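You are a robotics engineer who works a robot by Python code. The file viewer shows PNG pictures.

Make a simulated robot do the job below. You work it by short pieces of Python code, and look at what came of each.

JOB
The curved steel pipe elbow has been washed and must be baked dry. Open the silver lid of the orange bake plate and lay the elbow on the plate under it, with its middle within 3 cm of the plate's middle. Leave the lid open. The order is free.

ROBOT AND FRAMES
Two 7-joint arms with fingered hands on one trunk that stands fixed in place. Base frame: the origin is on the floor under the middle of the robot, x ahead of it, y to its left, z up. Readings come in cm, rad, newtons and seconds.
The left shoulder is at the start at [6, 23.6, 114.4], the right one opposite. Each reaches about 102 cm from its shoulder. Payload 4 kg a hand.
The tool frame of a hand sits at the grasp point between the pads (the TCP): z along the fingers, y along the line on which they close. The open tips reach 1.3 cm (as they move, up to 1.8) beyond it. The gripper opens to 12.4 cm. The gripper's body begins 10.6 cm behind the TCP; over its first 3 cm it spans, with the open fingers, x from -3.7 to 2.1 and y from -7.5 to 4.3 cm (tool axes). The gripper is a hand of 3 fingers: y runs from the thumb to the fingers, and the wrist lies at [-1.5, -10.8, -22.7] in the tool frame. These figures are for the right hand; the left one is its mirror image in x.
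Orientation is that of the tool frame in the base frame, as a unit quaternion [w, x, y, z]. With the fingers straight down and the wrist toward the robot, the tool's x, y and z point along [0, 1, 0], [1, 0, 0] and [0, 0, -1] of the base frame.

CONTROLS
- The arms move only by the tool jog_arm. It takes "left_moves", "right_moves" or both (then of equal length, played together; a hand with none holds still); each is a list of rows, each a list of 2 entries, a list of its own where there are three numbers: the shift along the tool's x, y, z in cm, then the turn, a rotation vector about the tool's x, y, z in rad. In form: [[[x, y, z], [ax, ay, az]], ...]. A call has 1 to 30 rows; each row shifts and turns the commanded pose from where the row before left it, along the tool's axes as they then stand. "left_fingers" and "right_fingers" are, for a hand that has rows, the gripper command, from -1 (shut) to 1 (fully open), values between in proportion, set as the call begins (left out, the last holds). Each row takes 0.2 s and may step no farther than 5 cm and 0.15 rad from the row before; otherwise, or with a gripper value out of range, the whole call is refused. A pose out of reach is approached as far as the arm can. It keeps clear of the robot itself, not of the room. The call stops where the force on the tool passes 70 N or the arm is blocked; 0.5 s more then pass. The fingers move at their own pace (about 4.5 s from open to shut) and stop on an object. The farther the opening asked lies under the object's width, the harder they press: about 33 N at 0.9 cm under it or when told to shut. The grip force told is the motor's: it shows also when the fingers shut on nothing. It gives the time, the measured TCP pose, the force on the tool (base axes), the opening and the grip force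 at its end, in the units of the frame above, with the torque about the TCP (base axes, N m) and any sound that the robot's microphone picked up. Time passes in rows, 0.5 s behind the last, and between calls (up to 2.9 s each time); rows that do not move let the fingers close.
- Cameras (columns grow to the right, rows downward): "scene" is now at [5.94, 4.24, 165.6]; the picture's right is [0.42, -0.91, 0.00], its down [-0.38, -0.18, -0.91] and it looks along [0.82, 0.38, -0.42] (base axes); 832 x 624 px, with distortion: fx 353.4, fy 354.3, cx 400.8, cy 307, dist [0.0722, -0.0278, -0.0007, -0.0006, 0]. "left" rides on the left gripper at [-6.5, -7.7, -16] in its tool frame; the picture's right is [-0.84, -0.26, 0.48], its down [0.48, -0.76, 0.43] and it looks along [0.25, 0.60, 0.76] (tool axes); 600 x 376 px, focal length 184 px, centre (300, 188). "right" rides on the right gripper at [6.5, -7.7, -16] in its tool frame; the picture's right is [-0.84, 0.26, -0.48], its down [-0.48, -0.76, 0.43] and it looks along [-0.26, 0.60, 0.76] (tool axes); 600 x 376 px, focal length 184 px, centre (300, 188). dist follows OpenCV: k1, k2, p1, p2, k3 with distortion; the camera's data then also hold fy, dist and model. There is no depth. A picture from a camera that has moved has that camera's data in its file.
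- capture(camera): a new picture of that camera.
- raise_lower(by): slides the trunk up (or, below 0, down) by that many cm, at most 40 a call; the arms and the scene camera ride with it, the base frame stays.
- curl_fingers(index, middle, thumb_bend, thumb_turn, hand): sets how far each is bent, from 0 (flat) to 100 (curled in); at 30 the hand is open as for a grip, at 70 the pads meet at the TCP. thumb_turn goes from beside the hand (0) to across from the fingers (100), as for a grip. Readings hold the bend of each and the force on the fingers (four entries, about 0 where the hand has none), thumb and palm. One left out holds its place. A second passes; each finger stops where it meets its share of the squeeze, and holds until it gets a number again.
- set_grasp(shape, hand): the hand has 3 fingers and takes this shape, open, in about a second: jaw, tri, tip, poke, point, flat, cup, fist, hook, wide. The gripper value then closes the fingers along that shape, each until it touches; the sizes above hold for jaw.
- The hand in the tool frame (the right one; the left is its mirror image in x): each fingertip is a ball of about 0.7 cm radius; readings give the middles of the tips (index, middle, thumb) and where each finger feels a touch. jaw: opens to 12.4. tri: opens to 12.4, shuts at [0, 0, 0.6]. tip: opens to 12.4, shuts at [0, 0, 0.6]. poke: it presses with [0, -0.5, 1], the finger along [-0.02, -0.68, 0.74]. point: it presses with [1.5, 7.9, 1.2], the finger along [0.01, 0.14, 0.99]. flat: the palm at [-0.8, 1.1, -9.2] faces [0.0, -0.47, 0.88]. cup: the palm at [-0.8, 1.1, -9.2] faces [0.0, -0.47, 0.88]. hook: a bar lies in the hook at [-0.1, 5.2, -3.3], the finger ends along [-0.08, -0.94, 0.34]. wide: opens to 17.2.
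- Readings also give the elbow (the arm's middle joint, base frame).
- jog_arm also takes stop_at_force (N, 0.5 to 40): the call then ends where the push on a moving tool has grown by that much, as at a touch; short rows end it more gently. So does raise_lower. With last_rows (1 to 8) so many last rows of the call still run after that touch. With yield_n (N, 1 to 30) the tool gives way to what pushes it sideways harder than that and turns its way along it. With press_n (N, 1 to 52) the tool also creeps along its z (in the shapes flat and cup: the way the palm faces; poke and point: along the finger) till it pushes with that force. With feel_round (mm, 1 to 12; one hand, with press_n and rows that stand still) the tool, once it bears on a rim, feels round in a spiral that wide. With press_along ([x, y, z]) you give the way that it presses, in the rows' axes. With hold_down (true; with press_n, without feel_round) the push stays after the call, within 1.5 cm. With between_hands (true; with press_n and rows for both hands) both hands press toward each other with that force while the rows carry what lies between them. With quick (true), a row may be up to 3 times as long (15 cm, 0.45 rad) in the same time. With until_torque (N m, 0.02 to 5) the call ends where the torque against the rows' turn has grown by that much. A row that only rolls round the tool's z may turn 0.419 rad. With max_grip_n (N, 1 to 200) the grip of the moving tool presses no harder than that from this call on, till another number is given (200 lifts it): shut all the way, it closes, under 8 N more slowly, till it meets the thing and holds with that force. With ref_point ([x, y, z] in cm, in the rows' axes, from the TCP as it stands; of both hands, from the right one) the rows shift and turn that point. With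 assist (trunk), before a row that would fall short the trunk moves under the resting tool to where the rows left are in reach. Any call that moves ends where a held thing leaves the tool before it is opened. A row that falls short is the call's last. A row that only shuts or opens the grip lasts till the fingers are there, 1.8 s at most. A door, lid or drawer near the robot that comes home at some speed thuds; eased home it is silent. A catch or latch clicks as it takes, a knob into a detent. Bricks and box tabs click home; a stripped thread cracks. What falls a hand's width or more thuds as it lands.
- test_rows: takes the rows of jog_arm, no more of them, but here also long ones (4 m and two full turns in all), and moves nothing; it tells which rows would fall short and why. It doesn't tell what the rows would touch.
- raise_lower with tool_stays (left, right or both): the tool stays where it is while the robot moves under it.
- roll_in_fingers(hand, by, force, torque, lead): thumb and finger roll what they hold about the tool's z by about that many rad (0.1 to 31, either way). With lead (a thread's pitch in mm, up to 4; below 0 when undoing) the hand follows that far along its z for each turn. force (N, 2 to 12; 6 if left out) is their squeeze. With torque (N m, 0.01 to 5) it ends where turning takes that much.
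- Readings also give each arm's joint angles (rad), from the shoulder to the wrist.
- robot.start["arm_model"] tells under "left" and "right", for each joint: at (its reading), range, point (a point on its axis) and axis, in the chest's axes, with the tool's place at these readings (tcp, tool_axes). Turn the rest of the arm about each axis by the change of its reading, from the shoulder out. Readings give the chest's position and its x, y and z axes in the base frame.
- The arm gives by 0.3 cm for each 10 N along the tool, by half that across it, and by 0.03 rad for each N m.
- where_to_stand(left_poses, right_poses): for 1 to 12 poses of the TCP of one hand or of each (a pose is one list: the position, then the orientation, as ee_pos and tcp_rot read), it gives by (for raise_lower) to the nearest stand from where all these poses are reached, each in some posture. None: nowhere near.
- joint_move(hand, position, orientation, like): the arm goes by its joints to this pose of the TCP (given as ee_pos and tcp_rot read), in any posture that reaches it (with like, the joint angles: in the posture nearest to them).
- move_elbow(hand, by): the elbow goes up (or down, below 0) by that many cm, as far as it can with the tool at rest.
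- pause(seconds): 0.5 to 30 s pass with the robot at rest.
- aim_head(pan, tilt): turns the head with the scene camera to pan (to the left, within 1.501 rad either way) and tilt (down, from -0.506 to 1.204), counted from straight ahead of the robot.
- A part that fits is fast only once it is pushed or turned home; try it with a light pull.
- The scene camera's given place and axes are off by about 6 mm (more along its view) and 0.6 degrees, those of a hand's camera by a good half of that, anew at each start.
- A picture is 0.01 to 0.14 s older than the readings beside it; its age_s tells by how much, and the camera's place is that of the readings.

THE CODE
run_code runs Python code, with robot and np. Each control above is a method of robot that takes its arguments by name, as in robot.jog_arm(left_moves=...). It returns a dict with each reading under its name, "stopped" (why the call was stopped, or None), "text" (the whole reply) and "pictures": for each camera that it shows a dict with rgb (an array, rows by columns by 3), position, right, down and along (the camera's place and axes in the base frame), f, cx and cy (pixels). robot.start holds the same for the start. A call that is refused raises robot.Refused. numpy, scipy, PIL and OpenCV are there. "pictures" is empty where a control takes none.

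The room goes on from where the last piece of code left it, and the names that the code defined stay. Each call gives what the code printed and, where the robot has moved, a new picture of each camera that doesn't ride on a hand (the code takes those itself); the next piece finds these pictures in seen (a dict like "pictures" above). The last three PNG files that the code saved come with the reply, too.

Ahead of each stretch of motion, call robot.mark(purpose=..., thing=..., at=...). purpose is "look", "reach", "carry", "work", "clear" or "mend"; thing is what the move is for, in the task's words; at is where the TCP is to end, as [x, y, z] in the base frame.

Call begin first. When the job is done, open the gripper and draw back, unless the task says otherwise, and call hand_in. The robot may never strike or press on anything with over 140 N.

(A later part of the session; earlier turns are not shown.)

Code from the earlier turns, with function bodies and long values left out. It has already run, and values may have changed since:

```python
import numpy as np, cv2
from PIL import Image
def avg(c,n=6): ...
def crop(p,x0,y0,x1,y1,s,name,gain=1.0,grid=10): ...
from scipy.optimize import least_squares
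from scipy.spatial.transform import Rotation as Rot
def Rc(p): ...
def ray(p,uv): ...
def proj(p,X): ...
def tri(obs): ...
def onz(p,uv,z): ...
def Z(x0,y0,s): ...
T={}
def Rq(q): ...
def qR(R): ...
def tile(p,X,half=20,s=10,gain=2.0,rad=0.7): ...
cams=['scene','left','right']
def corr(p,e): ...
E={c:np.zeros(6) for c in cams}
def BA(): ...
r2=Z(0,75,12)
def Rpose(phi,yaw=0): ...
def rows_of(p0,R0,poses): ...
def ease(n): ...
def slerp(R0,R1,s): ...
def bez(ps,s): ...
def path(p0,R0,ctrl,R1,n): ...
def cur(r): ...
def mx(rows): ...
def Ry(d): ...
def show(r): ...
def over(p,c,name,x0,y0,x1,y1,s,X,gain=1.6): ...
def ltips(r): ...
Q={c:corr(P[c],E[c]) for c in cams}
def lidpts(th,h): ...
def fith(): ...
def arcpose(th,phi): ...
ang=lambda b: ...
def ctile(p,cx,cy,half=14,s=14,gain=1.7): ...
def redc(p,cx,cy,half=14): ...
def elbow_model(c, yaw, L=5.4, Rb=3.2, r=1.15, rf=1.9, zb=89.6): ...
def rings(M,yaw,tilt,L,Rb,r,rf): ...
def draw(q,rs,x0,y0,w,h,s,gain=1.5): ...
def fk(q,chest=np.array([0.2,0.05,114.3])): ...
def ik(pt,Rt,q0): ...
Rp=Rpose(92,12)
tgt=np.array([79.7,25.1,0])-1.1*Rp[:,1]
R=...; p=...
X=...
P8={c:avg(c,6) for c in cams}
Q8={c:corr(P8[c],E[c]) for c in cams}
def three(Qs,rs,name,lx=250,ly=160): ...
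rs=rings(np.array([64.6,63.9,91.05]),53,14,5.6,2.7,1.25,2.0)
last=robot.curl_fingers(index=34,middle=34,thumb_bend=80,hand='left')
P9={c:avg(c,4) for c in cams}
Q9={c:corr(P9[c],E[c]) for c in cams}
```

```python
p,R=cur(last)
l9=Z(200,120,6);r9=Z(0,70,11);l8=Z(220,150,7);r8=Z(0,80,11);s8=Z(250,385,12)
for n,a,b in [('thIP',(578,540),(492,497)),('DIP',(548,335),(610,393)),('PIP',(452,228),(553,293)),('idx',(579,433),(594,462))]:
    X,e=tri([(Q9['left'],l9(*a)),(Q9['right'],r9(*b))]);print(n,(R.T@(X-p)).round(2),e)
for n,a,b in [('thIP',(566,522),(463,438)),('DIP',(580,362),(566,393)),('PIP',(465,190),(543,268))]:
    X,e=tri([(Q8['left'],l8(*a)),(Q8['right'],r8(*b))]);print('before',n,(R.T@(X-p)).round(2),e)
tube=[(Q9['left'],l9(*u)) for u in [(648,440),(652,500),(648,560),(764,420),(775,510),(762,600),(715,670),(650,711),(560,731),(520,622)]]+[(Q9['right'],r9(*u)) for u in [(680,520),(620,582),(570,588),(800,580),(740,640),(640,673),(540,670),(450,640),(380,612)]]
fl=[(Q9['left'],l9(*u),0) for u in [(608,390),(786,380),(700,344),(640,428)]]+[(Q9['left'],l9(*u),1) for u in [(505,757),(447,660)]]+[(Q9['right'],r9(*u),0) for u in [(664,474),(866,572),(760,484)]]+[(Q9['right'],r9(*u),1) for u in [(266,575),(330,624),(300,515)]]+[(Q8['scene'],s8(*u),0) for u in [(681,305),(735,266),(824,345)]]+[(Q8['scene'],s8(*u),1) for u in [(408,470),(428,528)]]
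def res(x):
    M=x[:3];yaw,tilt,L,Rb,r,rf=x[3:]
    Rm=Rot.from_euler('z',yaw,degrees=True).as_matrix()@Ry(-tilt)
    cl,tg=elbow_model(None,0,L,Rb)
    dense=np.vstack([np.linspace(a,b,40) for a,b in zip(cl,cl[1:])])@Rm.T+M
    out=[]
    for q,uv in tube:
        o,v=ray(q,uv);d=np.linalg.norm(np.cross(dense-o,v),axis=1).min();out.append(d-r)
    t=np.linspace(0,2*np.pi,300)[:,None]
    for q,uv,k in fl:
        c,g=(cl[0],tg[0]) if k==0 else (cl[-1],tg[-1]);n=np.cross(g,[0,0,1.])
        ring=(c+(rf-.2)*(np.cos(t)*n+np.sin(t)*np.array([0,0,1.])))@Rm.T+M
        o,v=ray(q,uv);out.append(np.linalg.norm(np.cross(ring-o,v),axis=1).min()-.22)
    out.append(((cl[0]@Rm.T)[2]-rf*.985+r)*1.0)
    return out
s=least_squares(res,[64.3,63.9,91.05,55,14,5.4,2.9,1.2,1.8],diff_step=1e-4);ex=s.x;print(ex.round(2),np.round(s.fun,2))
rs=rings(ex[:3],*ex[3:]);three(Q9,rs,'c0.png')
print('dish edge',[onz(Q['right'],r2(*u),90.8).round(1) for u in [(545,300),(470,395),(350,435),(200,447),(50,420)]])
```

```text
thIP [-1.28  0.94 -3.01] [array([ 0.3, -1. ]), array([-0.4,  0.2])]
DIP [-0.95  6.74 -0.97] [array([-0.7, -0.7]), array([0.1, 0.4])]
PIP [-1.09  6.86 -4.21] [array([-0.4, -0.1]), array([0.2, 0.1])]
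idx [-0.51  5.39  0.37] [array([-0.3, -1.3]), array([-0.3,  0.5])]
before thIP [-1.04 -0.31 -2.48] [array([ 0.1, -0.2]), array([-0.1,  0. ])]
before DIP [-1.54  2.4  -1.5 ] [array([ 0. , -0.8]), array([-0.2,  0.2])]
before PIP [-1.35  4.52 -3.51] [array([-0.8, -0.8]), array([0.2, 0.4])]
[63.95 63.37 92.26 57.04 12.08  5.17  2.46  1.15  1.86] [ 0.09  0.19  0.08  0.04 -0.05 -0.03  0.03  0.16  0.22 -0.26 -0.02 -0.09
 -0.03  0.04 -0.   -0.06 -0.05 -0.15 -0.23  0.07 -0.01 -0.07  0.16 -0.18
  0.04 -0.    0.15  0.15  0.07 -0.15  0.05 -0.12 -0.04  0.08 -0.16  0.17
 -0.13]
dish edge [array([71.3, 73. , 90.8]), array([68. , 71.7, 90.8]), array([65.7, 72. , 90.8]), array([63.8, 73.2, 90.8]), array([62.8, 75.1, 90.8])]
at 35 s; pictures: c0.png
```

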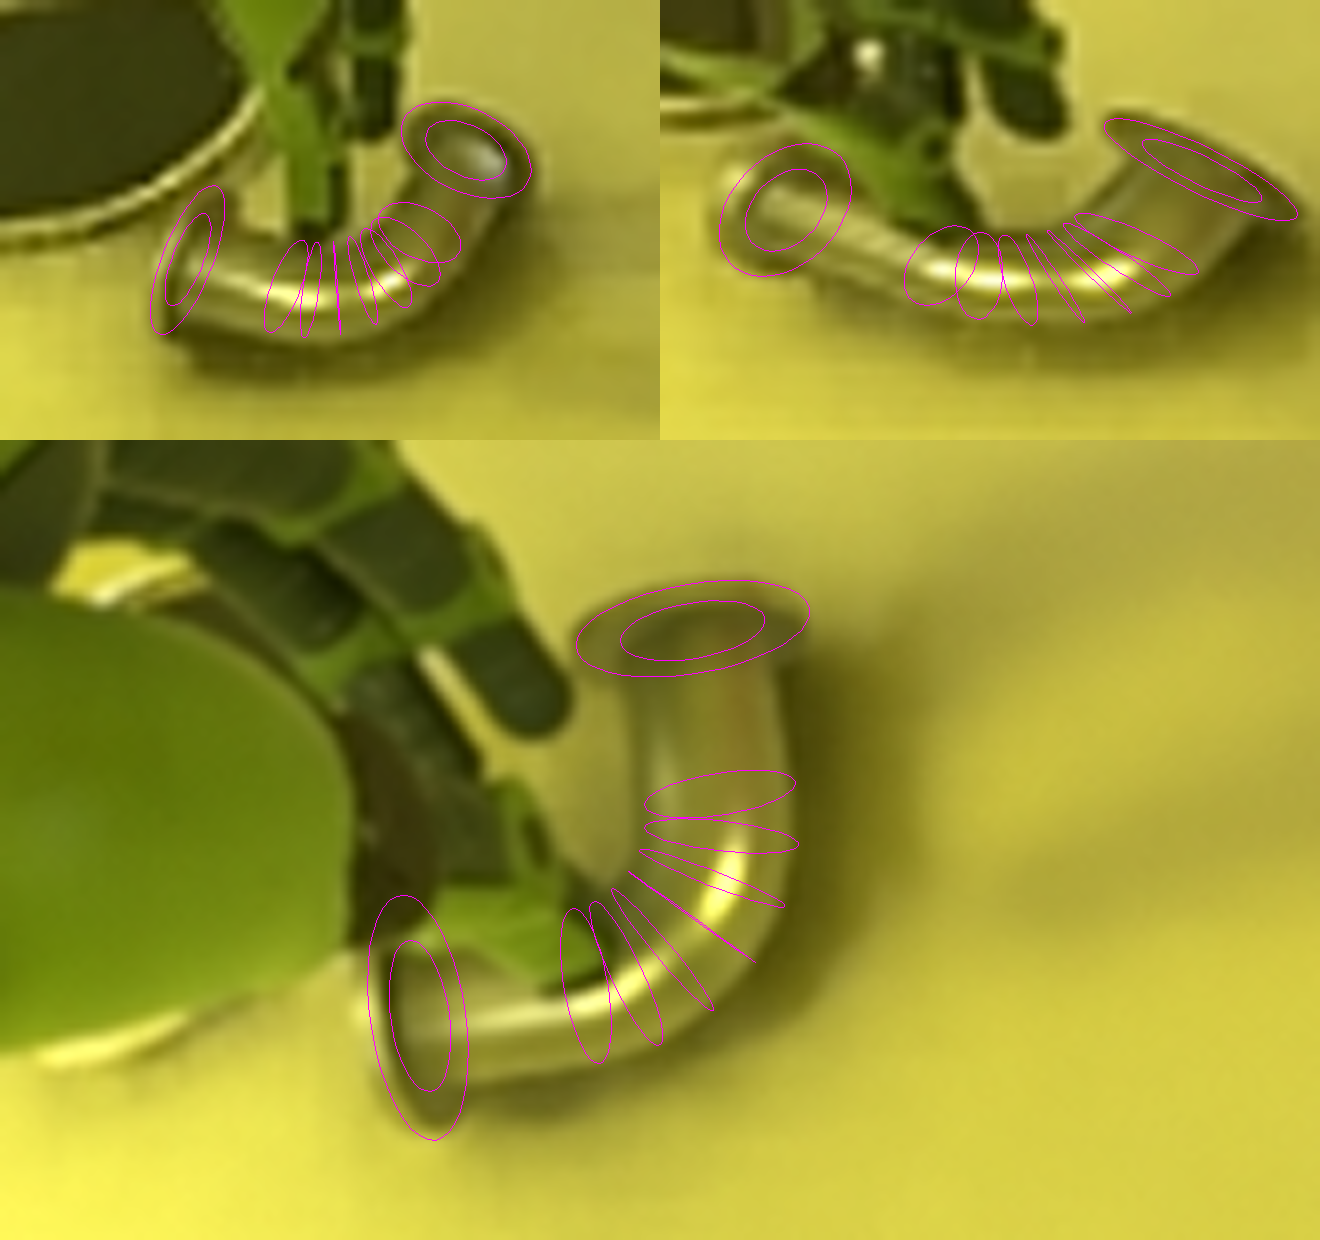

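```python
isl=np.array([q is Q9['left'] for q,_ in tube]+[q is Q9['left'] for q,_,_ in fl]+[True])
def res2(y):
    x=np.r_[y[:2],91.25,y[2:]];return np.array(res(x))*np.where(isl,1,0.15)
s=least_squares(res2,np.r_[64.3,63.9,ex[3:]],diff_step=1e-4);ex=np.r_[s.x[:2],91.25,s.x[2:]];print(ex.round(2),np.round(s.fun[isl],2))
rs=rings(ex[:3],*ex[3:]);three(Q9,rs,'c0.png')
cl,tg=elbow_model(None,0,ex[5],ex[6]);Rm=Rot.from_euler('z',ex[3],degrees=True).as_matrix()@Ry(-ex[4])
A=cl[-1]@Rm.T+ex[:3];tA=Rm@tg[-1];print(A,tA,np.degrees(np.arctan2(tA[1],tA[0]))-90, cl[0]@Rm.T+ex[:3])
G=A-2.05*tA;print(G)
p,R=cur(last)
for yw in [10,12,14]:
    R2=Rpose(89,yw);g=G-3.55*R2[:,1];g[2]=91.5
    ps=path(p,R,[g+[0,0,4.1]],R2,4)+path(g+[0,0,4.1],R2,[g],R2,4)+[(g+[0,0,2],R2),(g+[0,0,4],R2)]
    print(yw,g,robot.test_rows(left_moves=rows_of(p,R,ps))['text'])
```

```text
[64.14 63.96 91.25 57.97 15.29  5.49  3.    1.24  2.  ] [-0.02  0.11 -0.01  0.09 -0.01  0.    0.   -0.02 -0.03 -0.08 -0.02  0.01
  0.05  0.04 -0.   -0.   -0.04]
[62.20207431 68.17364877 91.94588973] [-0.2377241   0.95325855  0.1865084 ] 14.002831885394855 [68.78194871 64.05732153 91.94588973]
[62.68940871 66.21946873 91.56354751]
10 [59.19387365 65.60311159 91.5       ] every row is in reach
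left fingertips at the last pose, as now bent (base frame): [[64.9, 66.0, 95.0], [64.3, 67.6, 94.9], [60.8, 65.8, 95.1]]
12 [59.21751359 65.48149464 91.5       ] every row is in reach
left fingertips at the last pose, as now bent (base frame): [[64.9, 66.1, 95.0], [64.2, 67.7, 94.9], [60.9, 65.7, 95.1]]
14 [59.2453835  65.36077681 91.5       ] every row is in reach
left fingertips at the last pose, as now bent (base frame): [[64.9, 66.1, 95.0], [64.2, 67.7, 94.9], [60.9, 65.6, 95.1]]
at 35 s; pictures: scene, c0.png
```

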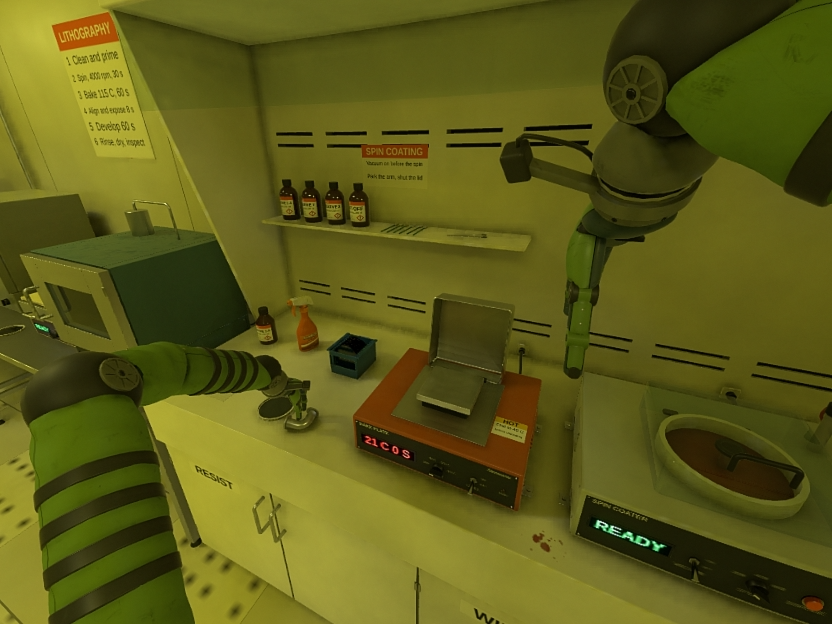

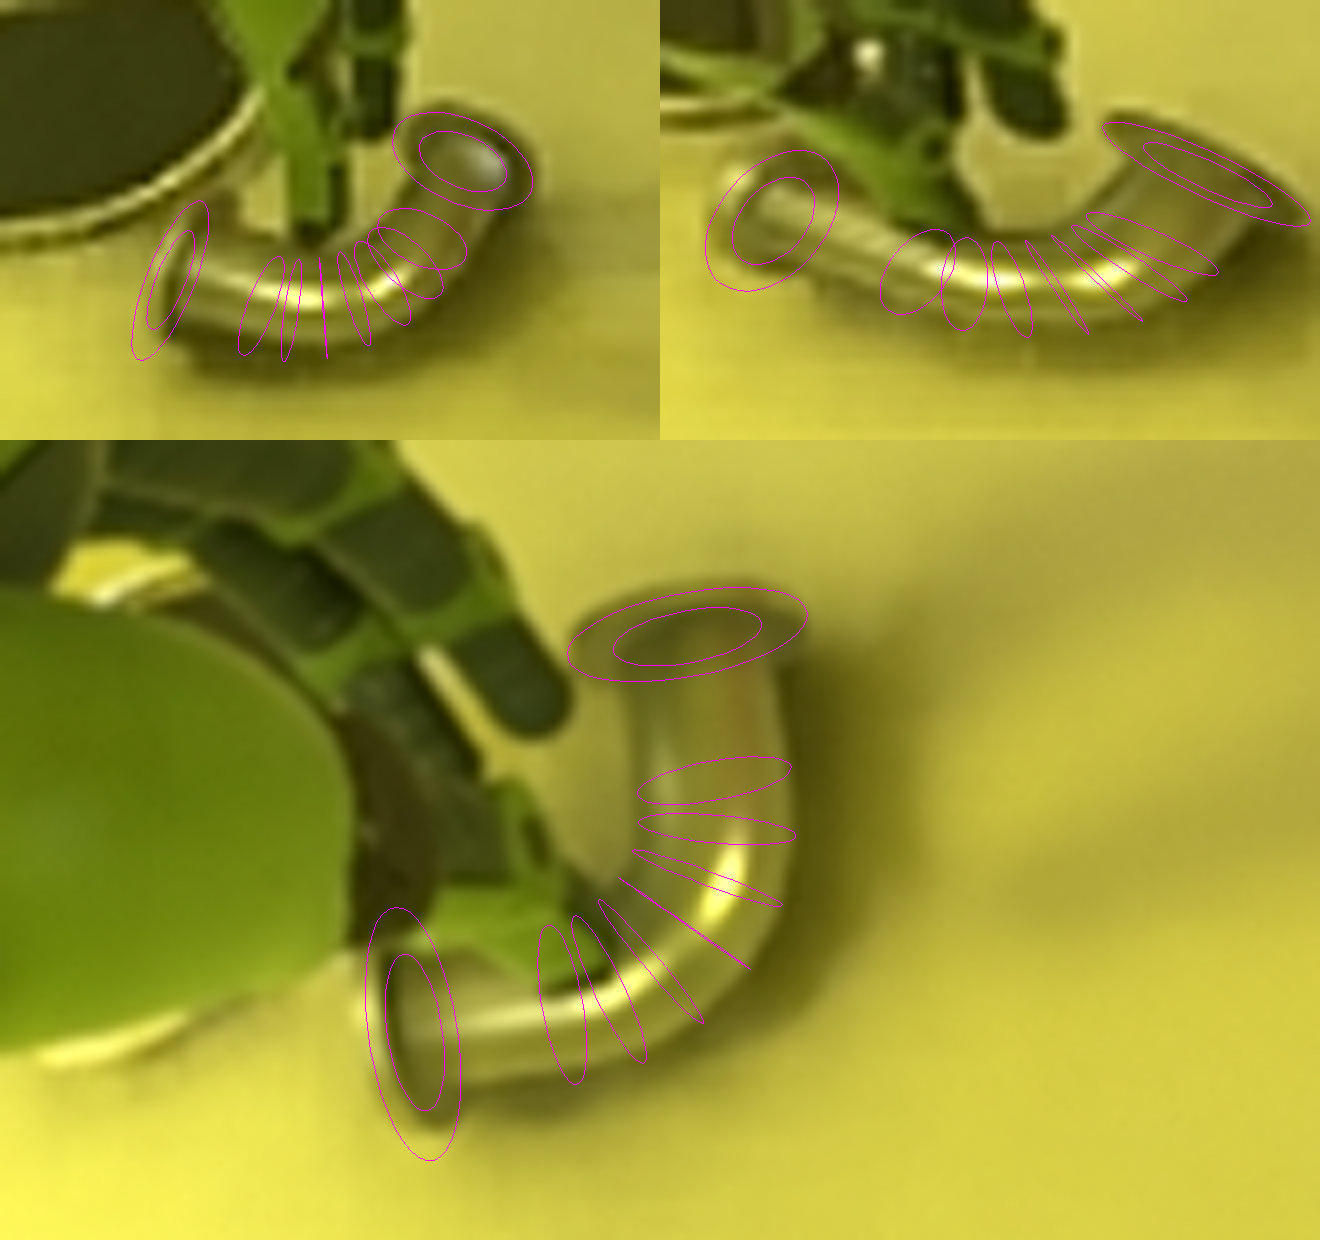

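```python
G=np.array([62.85,66.0,91.55]);R2=Rpose(89,13);g=G-3.75*R2[:,1];g[2]=91.4
robot.mark(purpose='mend',thing='curved steel pipe elbow',at=g.tolist())
last=robot.curl_fingers(index=27,middle=27,thumb_bend=75,hand='left')
print(last['left_fingertips'],last['left_bend'])
p,R=cur(last)
last=robot.jog_arm(left_moves=rows_of(p,R,path(p,R,[g+[0,0,5.0],g+[0,0,3.2]],R2,6)))
show(last)
PA={c:avg(c,4) for c in cams};QA={c:corr(PA[c],E[c]) for c in cams}
tp=ltips(last);p,R=cur(last);X=np.vstack([tp,tp+(g-p),G])
over(PA['left'],'left','c1.png',200,120,380,280,6,X)
over(PA['right'],'right','c2.png',0,70,100,150,11,X)
over(PA['scene'],'scene','c0.png',250,385,340,450,11,X)
```

```text
[[-0.72, 7.36, 0.31], [0.88, 7.56, 0.45], [-0.16, 0.54, 0.63]] [27.0, 27.0, 75.0, 100.0]
stopped: None
time: 37.9
left_ee_pos: [59.07, 65.34, 94.79]
left_tcp_rot: [0.006, 0.622, 0.783, 0.006]
left_wrist_force: [-0.3, -0.7, 0.3]
left_ft_torque: [0.02, -0.06, 0.01]
left_finger_gap: 5.46
left_grip_force: 0.0
left_shape: fingers
left_bend: [27.0, 27.0, 75.0, 100.0]
left_finger forces: [0.0, 0.0, 0.0, 0.0, 0.0, 0.0]
left_fingertips: [[-0.72, 7.36, 0.31], [0.88, 7.56, 0.45], [-0.16, 0.54, 0.63]]
left_joint angles: [1.293, 0.627, 0.817, 1.637, 2.098, -0.354, -2.932]
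left_elbow: [15.66, 56.47, 134.75]
left joints allow a turn about the tool's z of: [0.0, -0.175]
trunk travel left (down, up): [-50.6, 8.4]
chest position: [0.17, 0.18, 114.26]
at 38 s; pictures: scene, c1.png, c2.png, c0.png
```

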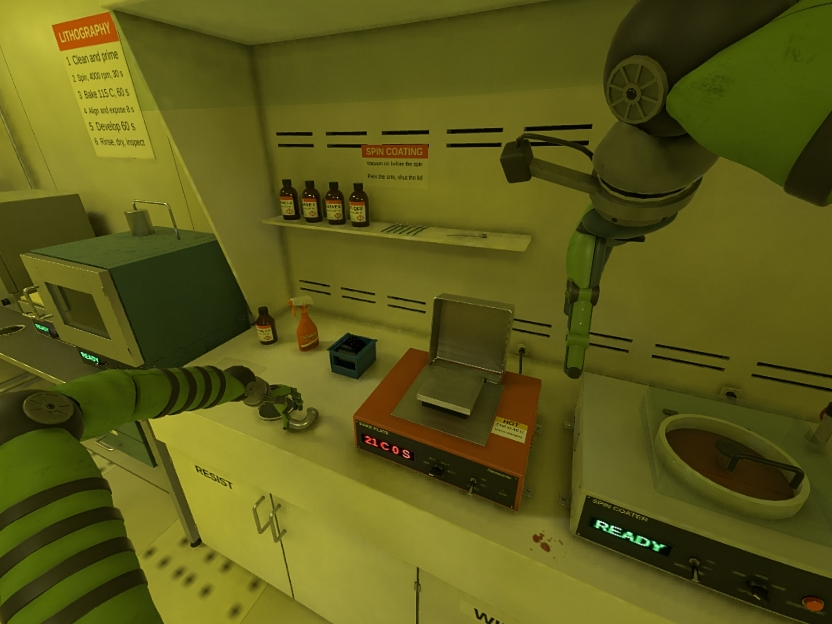

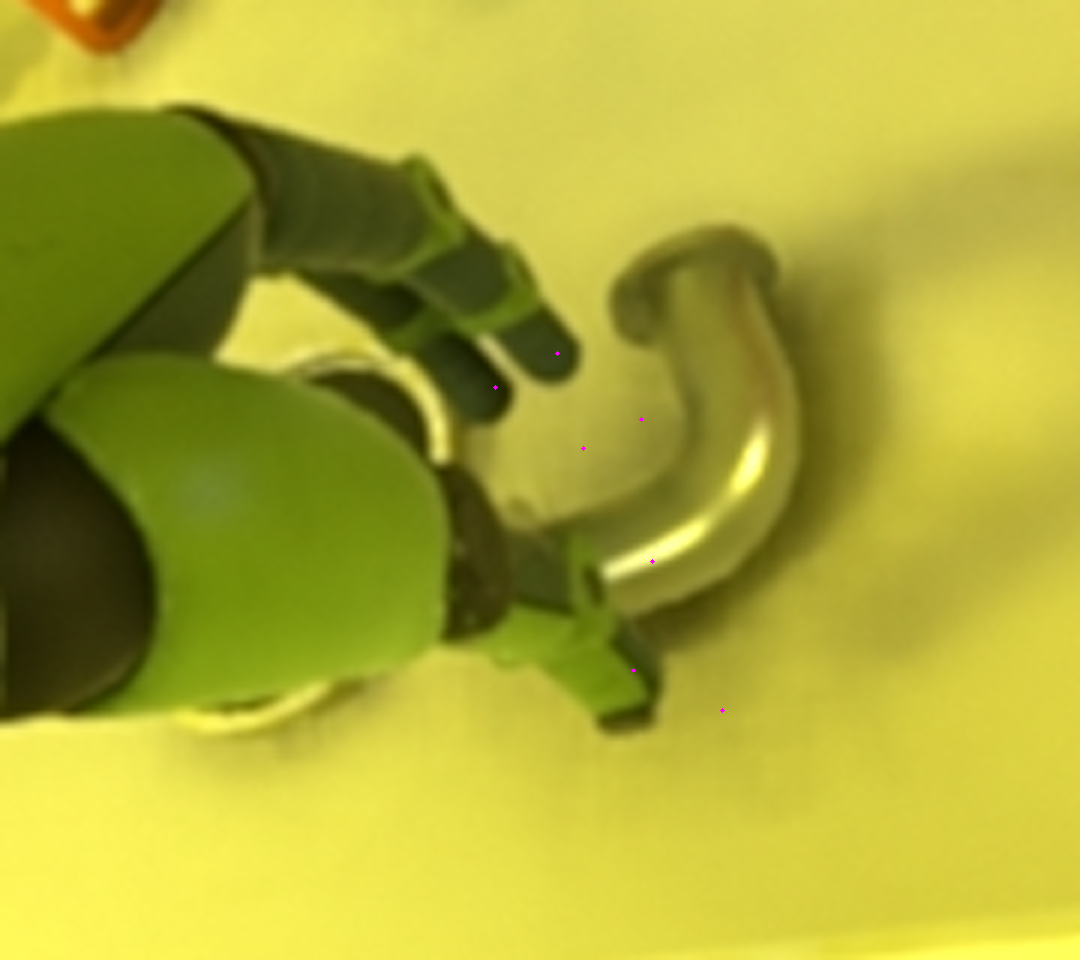

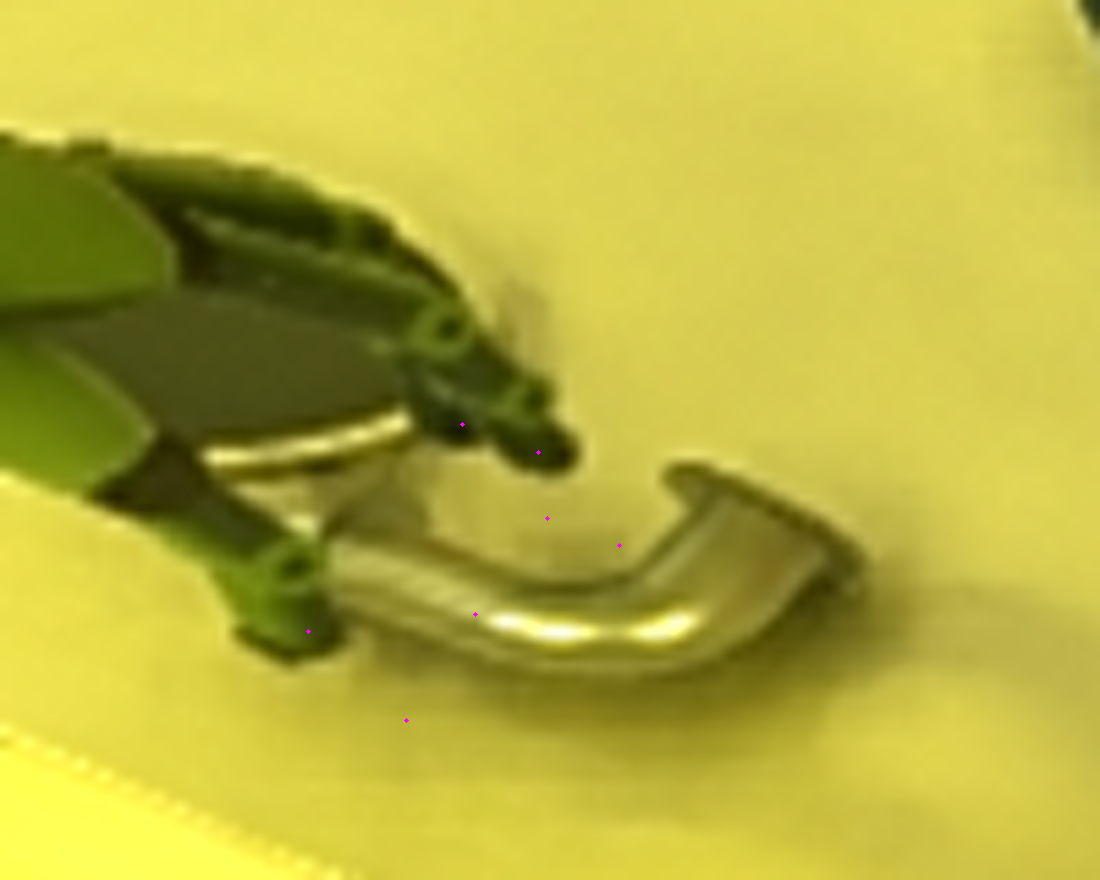

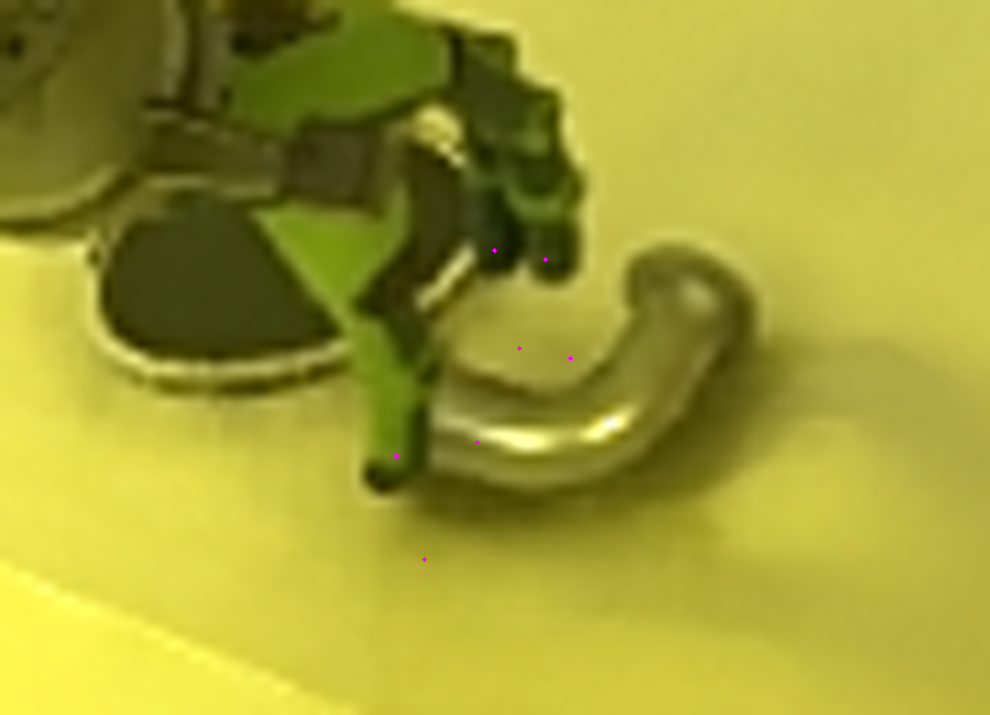

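```python
p,R=cur(last);g=g+[0,0.12,0]
last=robot.jog_arm(left_moves=rows_of(p,R,[(p+(g-p)*s,slerp(R,R2,s)) for s in [.2,.4,.6,.75,.87,.95,1]]),stop_at_force=5,max_grip_n=16)
show(last)
if cur(last)[0][2]<91.9:
    last=robot.curl_fingers(index=48,middle=48,thumb_bend=85,hand='left')
    show(last)
PB={c:avg(c,4) for c in cams};QB={c:corr(PB[c],E[c]) for c in cams}
X=ltips(last)
over(PB['left'],'left','c1.png',200,120,380,280,6,X)
over(PB['right'],'right','c2.png',0,70,100,150,11,X)
```

```text
stopped: None
time: 40.2
left_ee_pos: [59.3, 65.3, 91.23]
left_tcp_rot: [0.007, 0.621, 0.784, 0.007]
left_wrist_force: [-0.9, -0.5, 3.1]
left_ft_torque: [0.0, 0.01, -0.01]
left_finger_gap: 5.5
left_grip_force: 1.2
left_shape: fingers
left_bend: [27.0, 27.0, 74.0, 100.0]
left_finger forces: [0.0, 0.0, 0.1, 0.0, 2.3, 0.0]
left_fingertips: [[-0.72, 7.36, 0.31], [0.88, 7.56, 0.45], [-0.09, 0.56, 0.73]]
left_touch: [-, -, [-0.2, 0.18, 1.3]]
left_joint angles: [1.286, 0.686, 0.798, 1.637, 1.96, -0.325, -2.829]
left_elbow: [16.39, 57.49, 132.72]
left joints allow a turn about the tool's z of: [0.0, 0.0]
trunk travel left (down, up): [-50.6, 8.4]
chest position: [0.17, 0.16, 114.23]
stopped: None
time: 41.5
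left_ee_pos: [59.29, 65.25, 91.25]
left_tcp_rot: [0.004, 0.621, 0.784, 0.009]
left_wrist_force: [1.1, 0.2, 2.1]
left_mean force: [0.33, 0.23, 1.46]
left_ft_torque: [0.01, -0.1, 0.0]
left_finger_gap: 1.76
left_grip_force: 12.6
left_shape: fingers
left_bend: [41.0, 43.0, 80.0, 100.0]
left_finger forces: [7.6, 6.0, 0.1, 0.0, 10.8, 0.0]
left_fingertips: [[-0.75, 5.12, 0.67], [0.9, 4.8, 0.6], [-0.58, 1.84, 0.38]]
left_touch: [[-1.06, 4.88, 0.64], [0.86, 4.39, 0.35], [-0.48, 2.28, -0.22]]
left_joint angles: [1.278, 0.677, 0.782, 1.642, 1.946, -0.316, -2.81]
left_elbow: [16.57, 57.18, 133.16]
trunk travel left (down, up): [-50.6, 8.4]
chest position: [0.17, 0.16, 114.23]
at 42 s; pictures: scene, c1.png, c2.png
```

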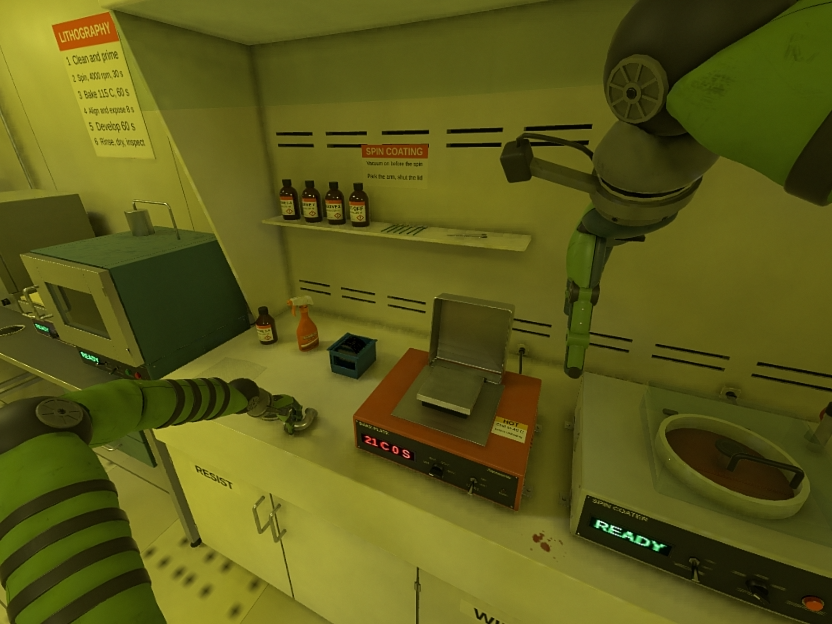

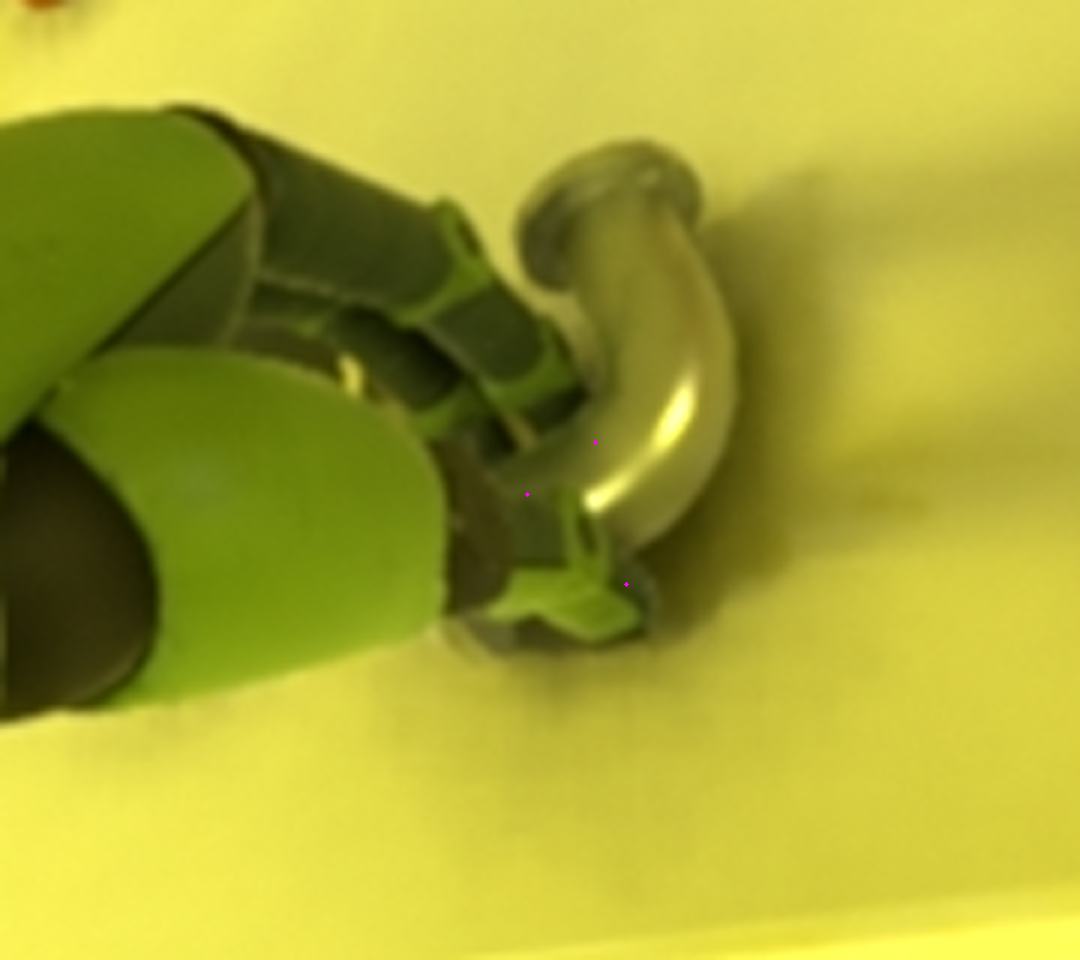

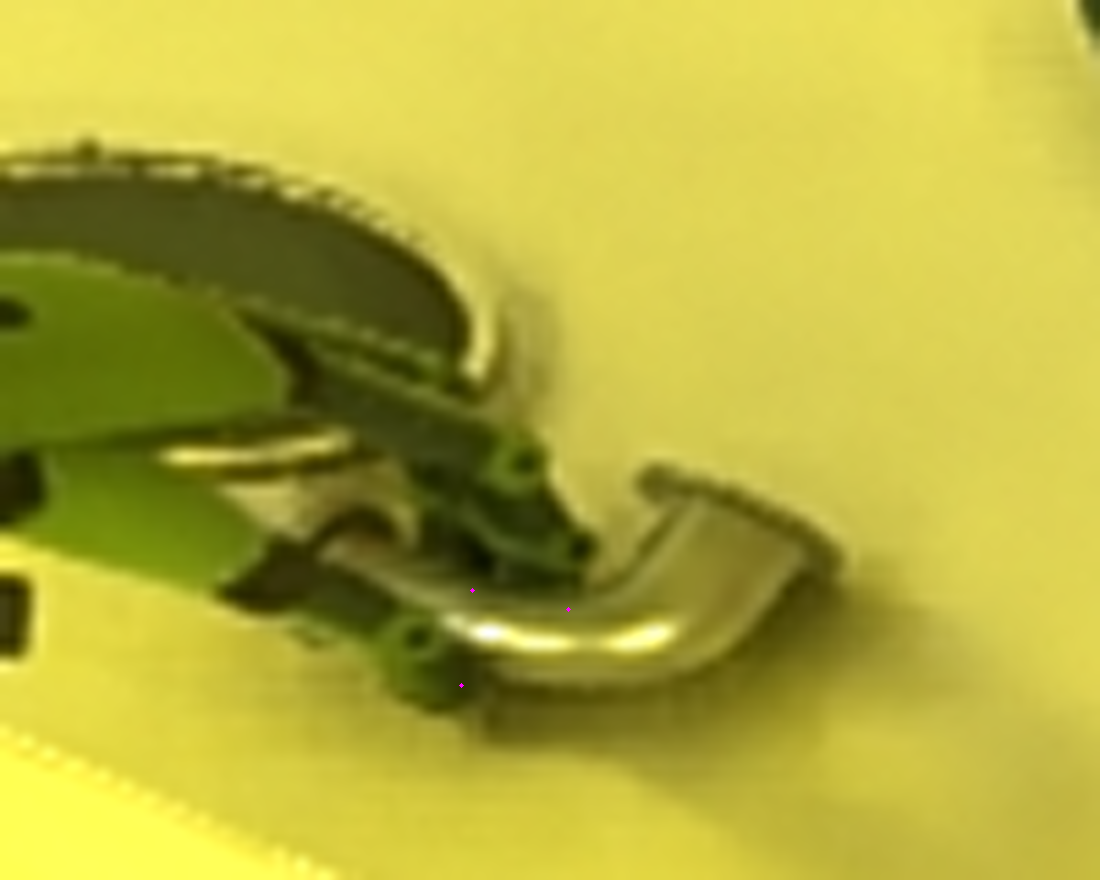

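```python
p,R=cur(last);zg=p[2]
robot.mark(purpose='carry',thing='curved steel pipe elbow',at=[74.3,24.4,107.6])
last=robot.jog_arm(left_moves=rows_of(p,R,path(p,R,[p+[0,-0.3,2.5]],Rpose(89,17),5)))
show(last)
PC={c:avg(c,3) for c in cams};QC={c:corr(PC[c],E[c]) for c in cams}
X=ltips(last)
over(PC['left'],'left','c1.png',200,120,380,280,6,X)
over(PC['right'],'right','c2.png',0,70,100,150,11,X)
```

```text
stopped: None
time: 43.0
left_ee_pos: [59.19, 64.83, 93.79]
left_tcp_rot: [0.004, 0.597, 0.802, 0.008]
left_wrist_force: [-0.9, -0.3, -1.6]
left_ft_torque: [0.0, 0.1, -0.02]
left_finger_gap: 1.76
left_grip_force: 11.8
left_shape: fingers
left_bend: [42.0, 44.0, 79.0, 100.0]
left_finger forces: [6.7, 5.3, 0.0, 0.0, 11.5, 0.1]
left_fingertips: [[-0.74, 5.01, 0.76], [0.91, 4.64, 0.54], [-0.54, 1.66, 0.38]]
left_touch: [[-0.82, 4.56, 0.4], [0.81, 4.29, 0.25], [-0.52, 2.12, -0.13]]
left_joint angles: [1.248, 0.614, 0.756, 1.665, 1.939, -0.326, -2.704]
left_elbow: [16.29, 55.79, 134.97]
left joints allow a turn about the tool's z of: [0.175, 0.0]
trunk travel left (down, up): [-50.6, 8.4]
chest position: [0.19, 0.15, 114.23]
at 43 s; pictures: scene, c1.png, c2.png
```

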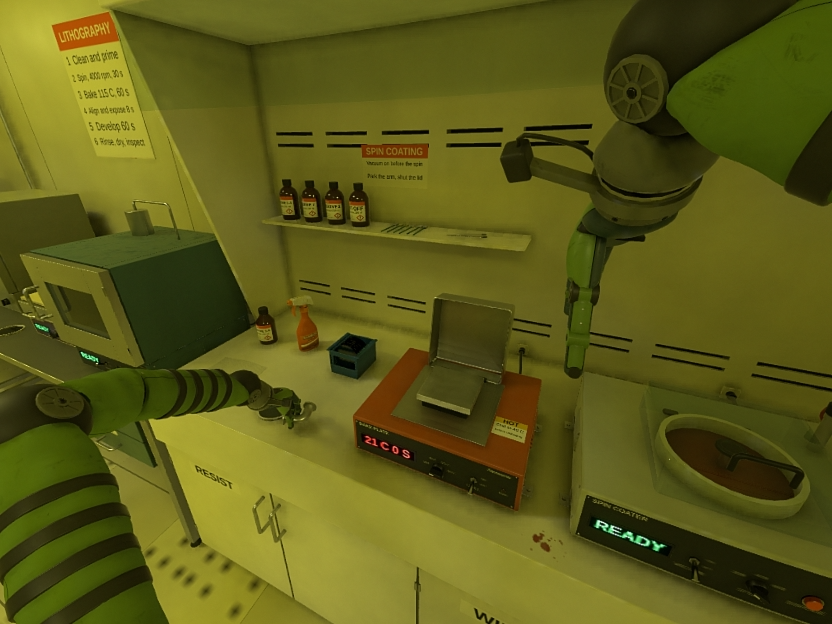

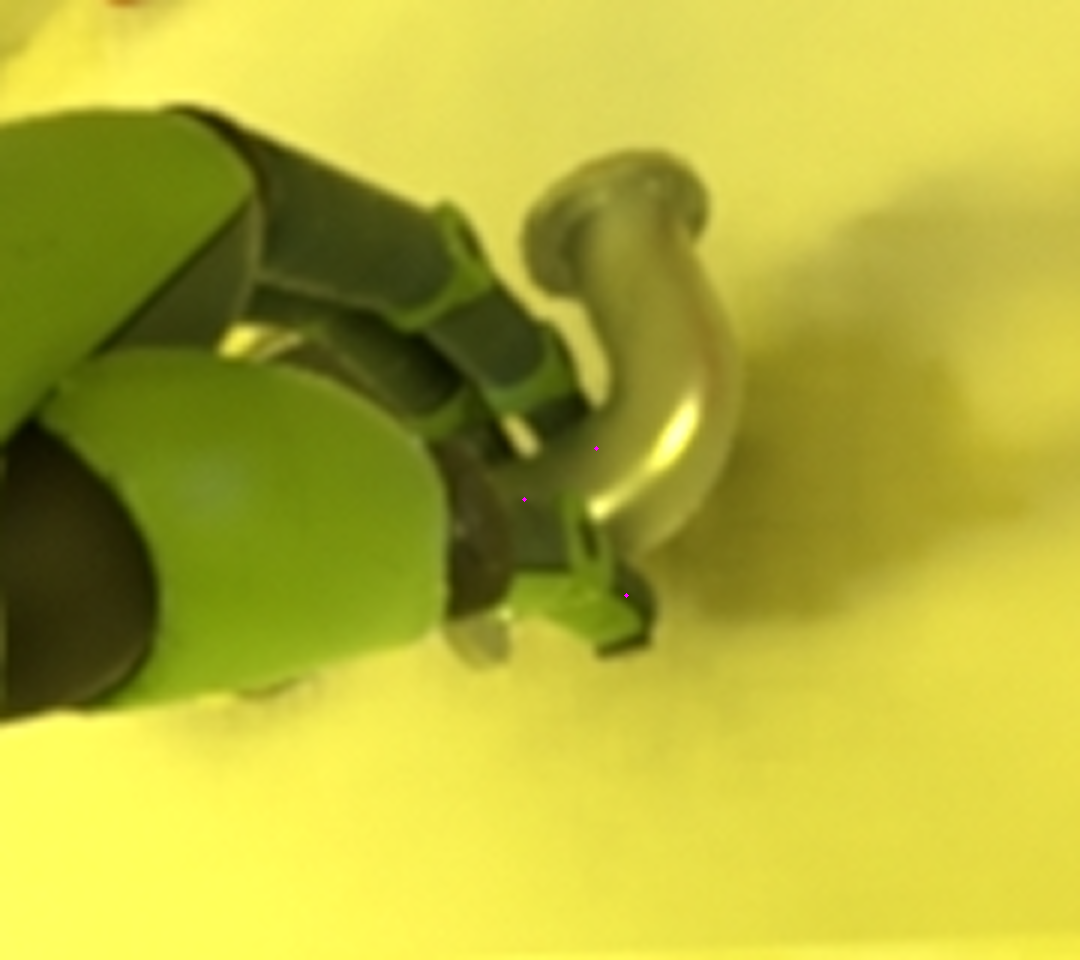

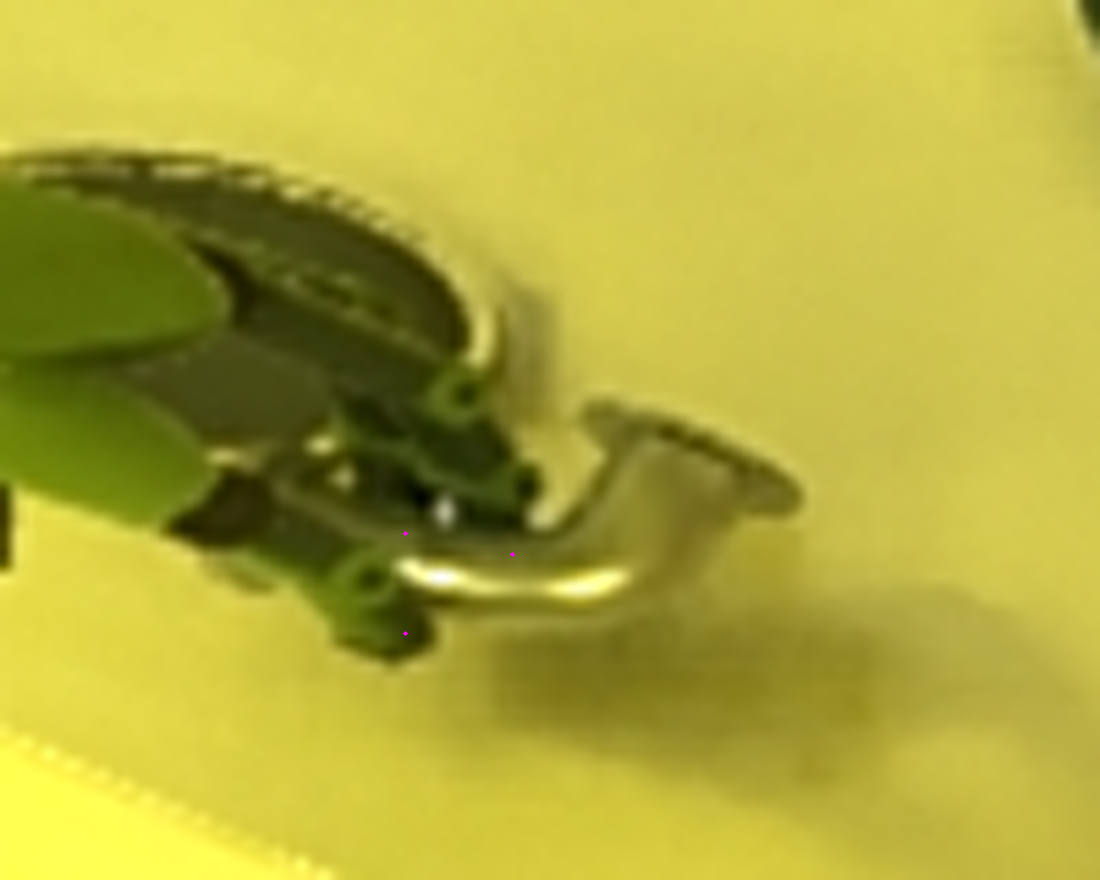

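```python
p,R=cur(last)
Rp=Rpose(89,12);mid=np.array([-1.5,5.1,0]);tgt=np.array([79.7,25.1,0])-Rp@mid;tgt[2]=107.65
ss=ease(24)
ps=[(bez([p,[59.5,62,113],[70,32,120],tgt+[0,0,2.5]],s),Rpose(89,17+(12-17)*s+22*s*(1-s)**2)) for s in ss]
rows=rows_of(p,R,ps);print(mx(rows));print(np.round([a for a,_ in ps],1)[::2])
t=robot.test_rows(left_moves=rows)['text'];print(t)
if t.startswith('every'):
    robot.mark(purpose='carry',thing='curved steel pipe elbow',at=tgt.tolist())
    last=robot.jog_arm(left_moves=rows);show(last)
    PD={c:avg(c,3) for c in cams};QD={c:corr(PD[c],E[c]) for c in cams}
    p,R=cur(last)
    XP=np.array([[79.7+a,25.1+b,106.3] for a in(-7,7) for b in(-7,7)]+[[79.7,25.1,106.3]]+[T[k] for k in ['plFL','plFR','plBR','boxFR','boxBR']])
    X=np.vstack([XP,p+R@mid])
    over(PD['left'],'left','c0.png',180,80,520,376,3.5,X)
    over(PD['right'],'right','c1.png',130,40,310,210,6,X)
```

```text
(np.float64(3.81196699898806), np.float64(0.013427474211182067))
[[ 59.2  64.8  94. ]
 [ 59.3  64.4  95.9]
 [ 59.6  63.1  99.3]
 [ 60.4  60.4 103.6]
 [ 61.9  55.9 108. ]
 [ 64.   49.9 111.5]
 [ 66.5  43.1 113.8]
 [ 69.1  36.7 114.6]
 [ 71.2  31.6 114. ]
 [ 72.9  28.2 112.7]
 [ 73.9  26.3 111.2]
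 [ 74.3  25.6 110.3]]
every row is in reach
left fingertips at the last pose, as now bent (base frame): [[79.6, 26.0, 109.6], [78.9, 27.6, 109.7], [76.3, 25.6, 109.8]]
stopped: None
time: 48.2
left_ee_pos: [74.69, 25.79, 110.15]
left_tcp_rot: [0.005, 0.628, 0.778, 0.006]
left_wrist_force: [0.1, 1.2, -0.5]
left_ft_torque: [-0.01, 0.07, 0.03]
left_finger_gap: 1.76
left_grip_force: 11.2
left_shape: fingers
left_bend: [42.0, 44.0, 79.0, 100.0]
left_finger forces: [6.6, 5.2, 0.0, 0.0, 11.5, 0.0]
left_fingertips: [[-0.74, 5.01, 0.76], [0.91, 4.64, 0.54], [-0.54, 1.66, 0.38]]
left_touch: [[-0.9, 4.56, 0.38], [0.74, 4.23, 0.36], [-0.47, 2.19, -0.27]]
left_joint angles: [0.45, 0.644, 0.803, 1.567, 1.737, -0.901, -2.087]
left_elbow: [30.67, 42.36, 139.63]
left joints allow a turn about the tool's z of: [0.698, -1.92]
trunk travel left (down, up): [-50.6, 8.4]
chest position: [0.36, 0.07, 114.29]
at 48 s; pictures: scene, c0.png, c1.png
```

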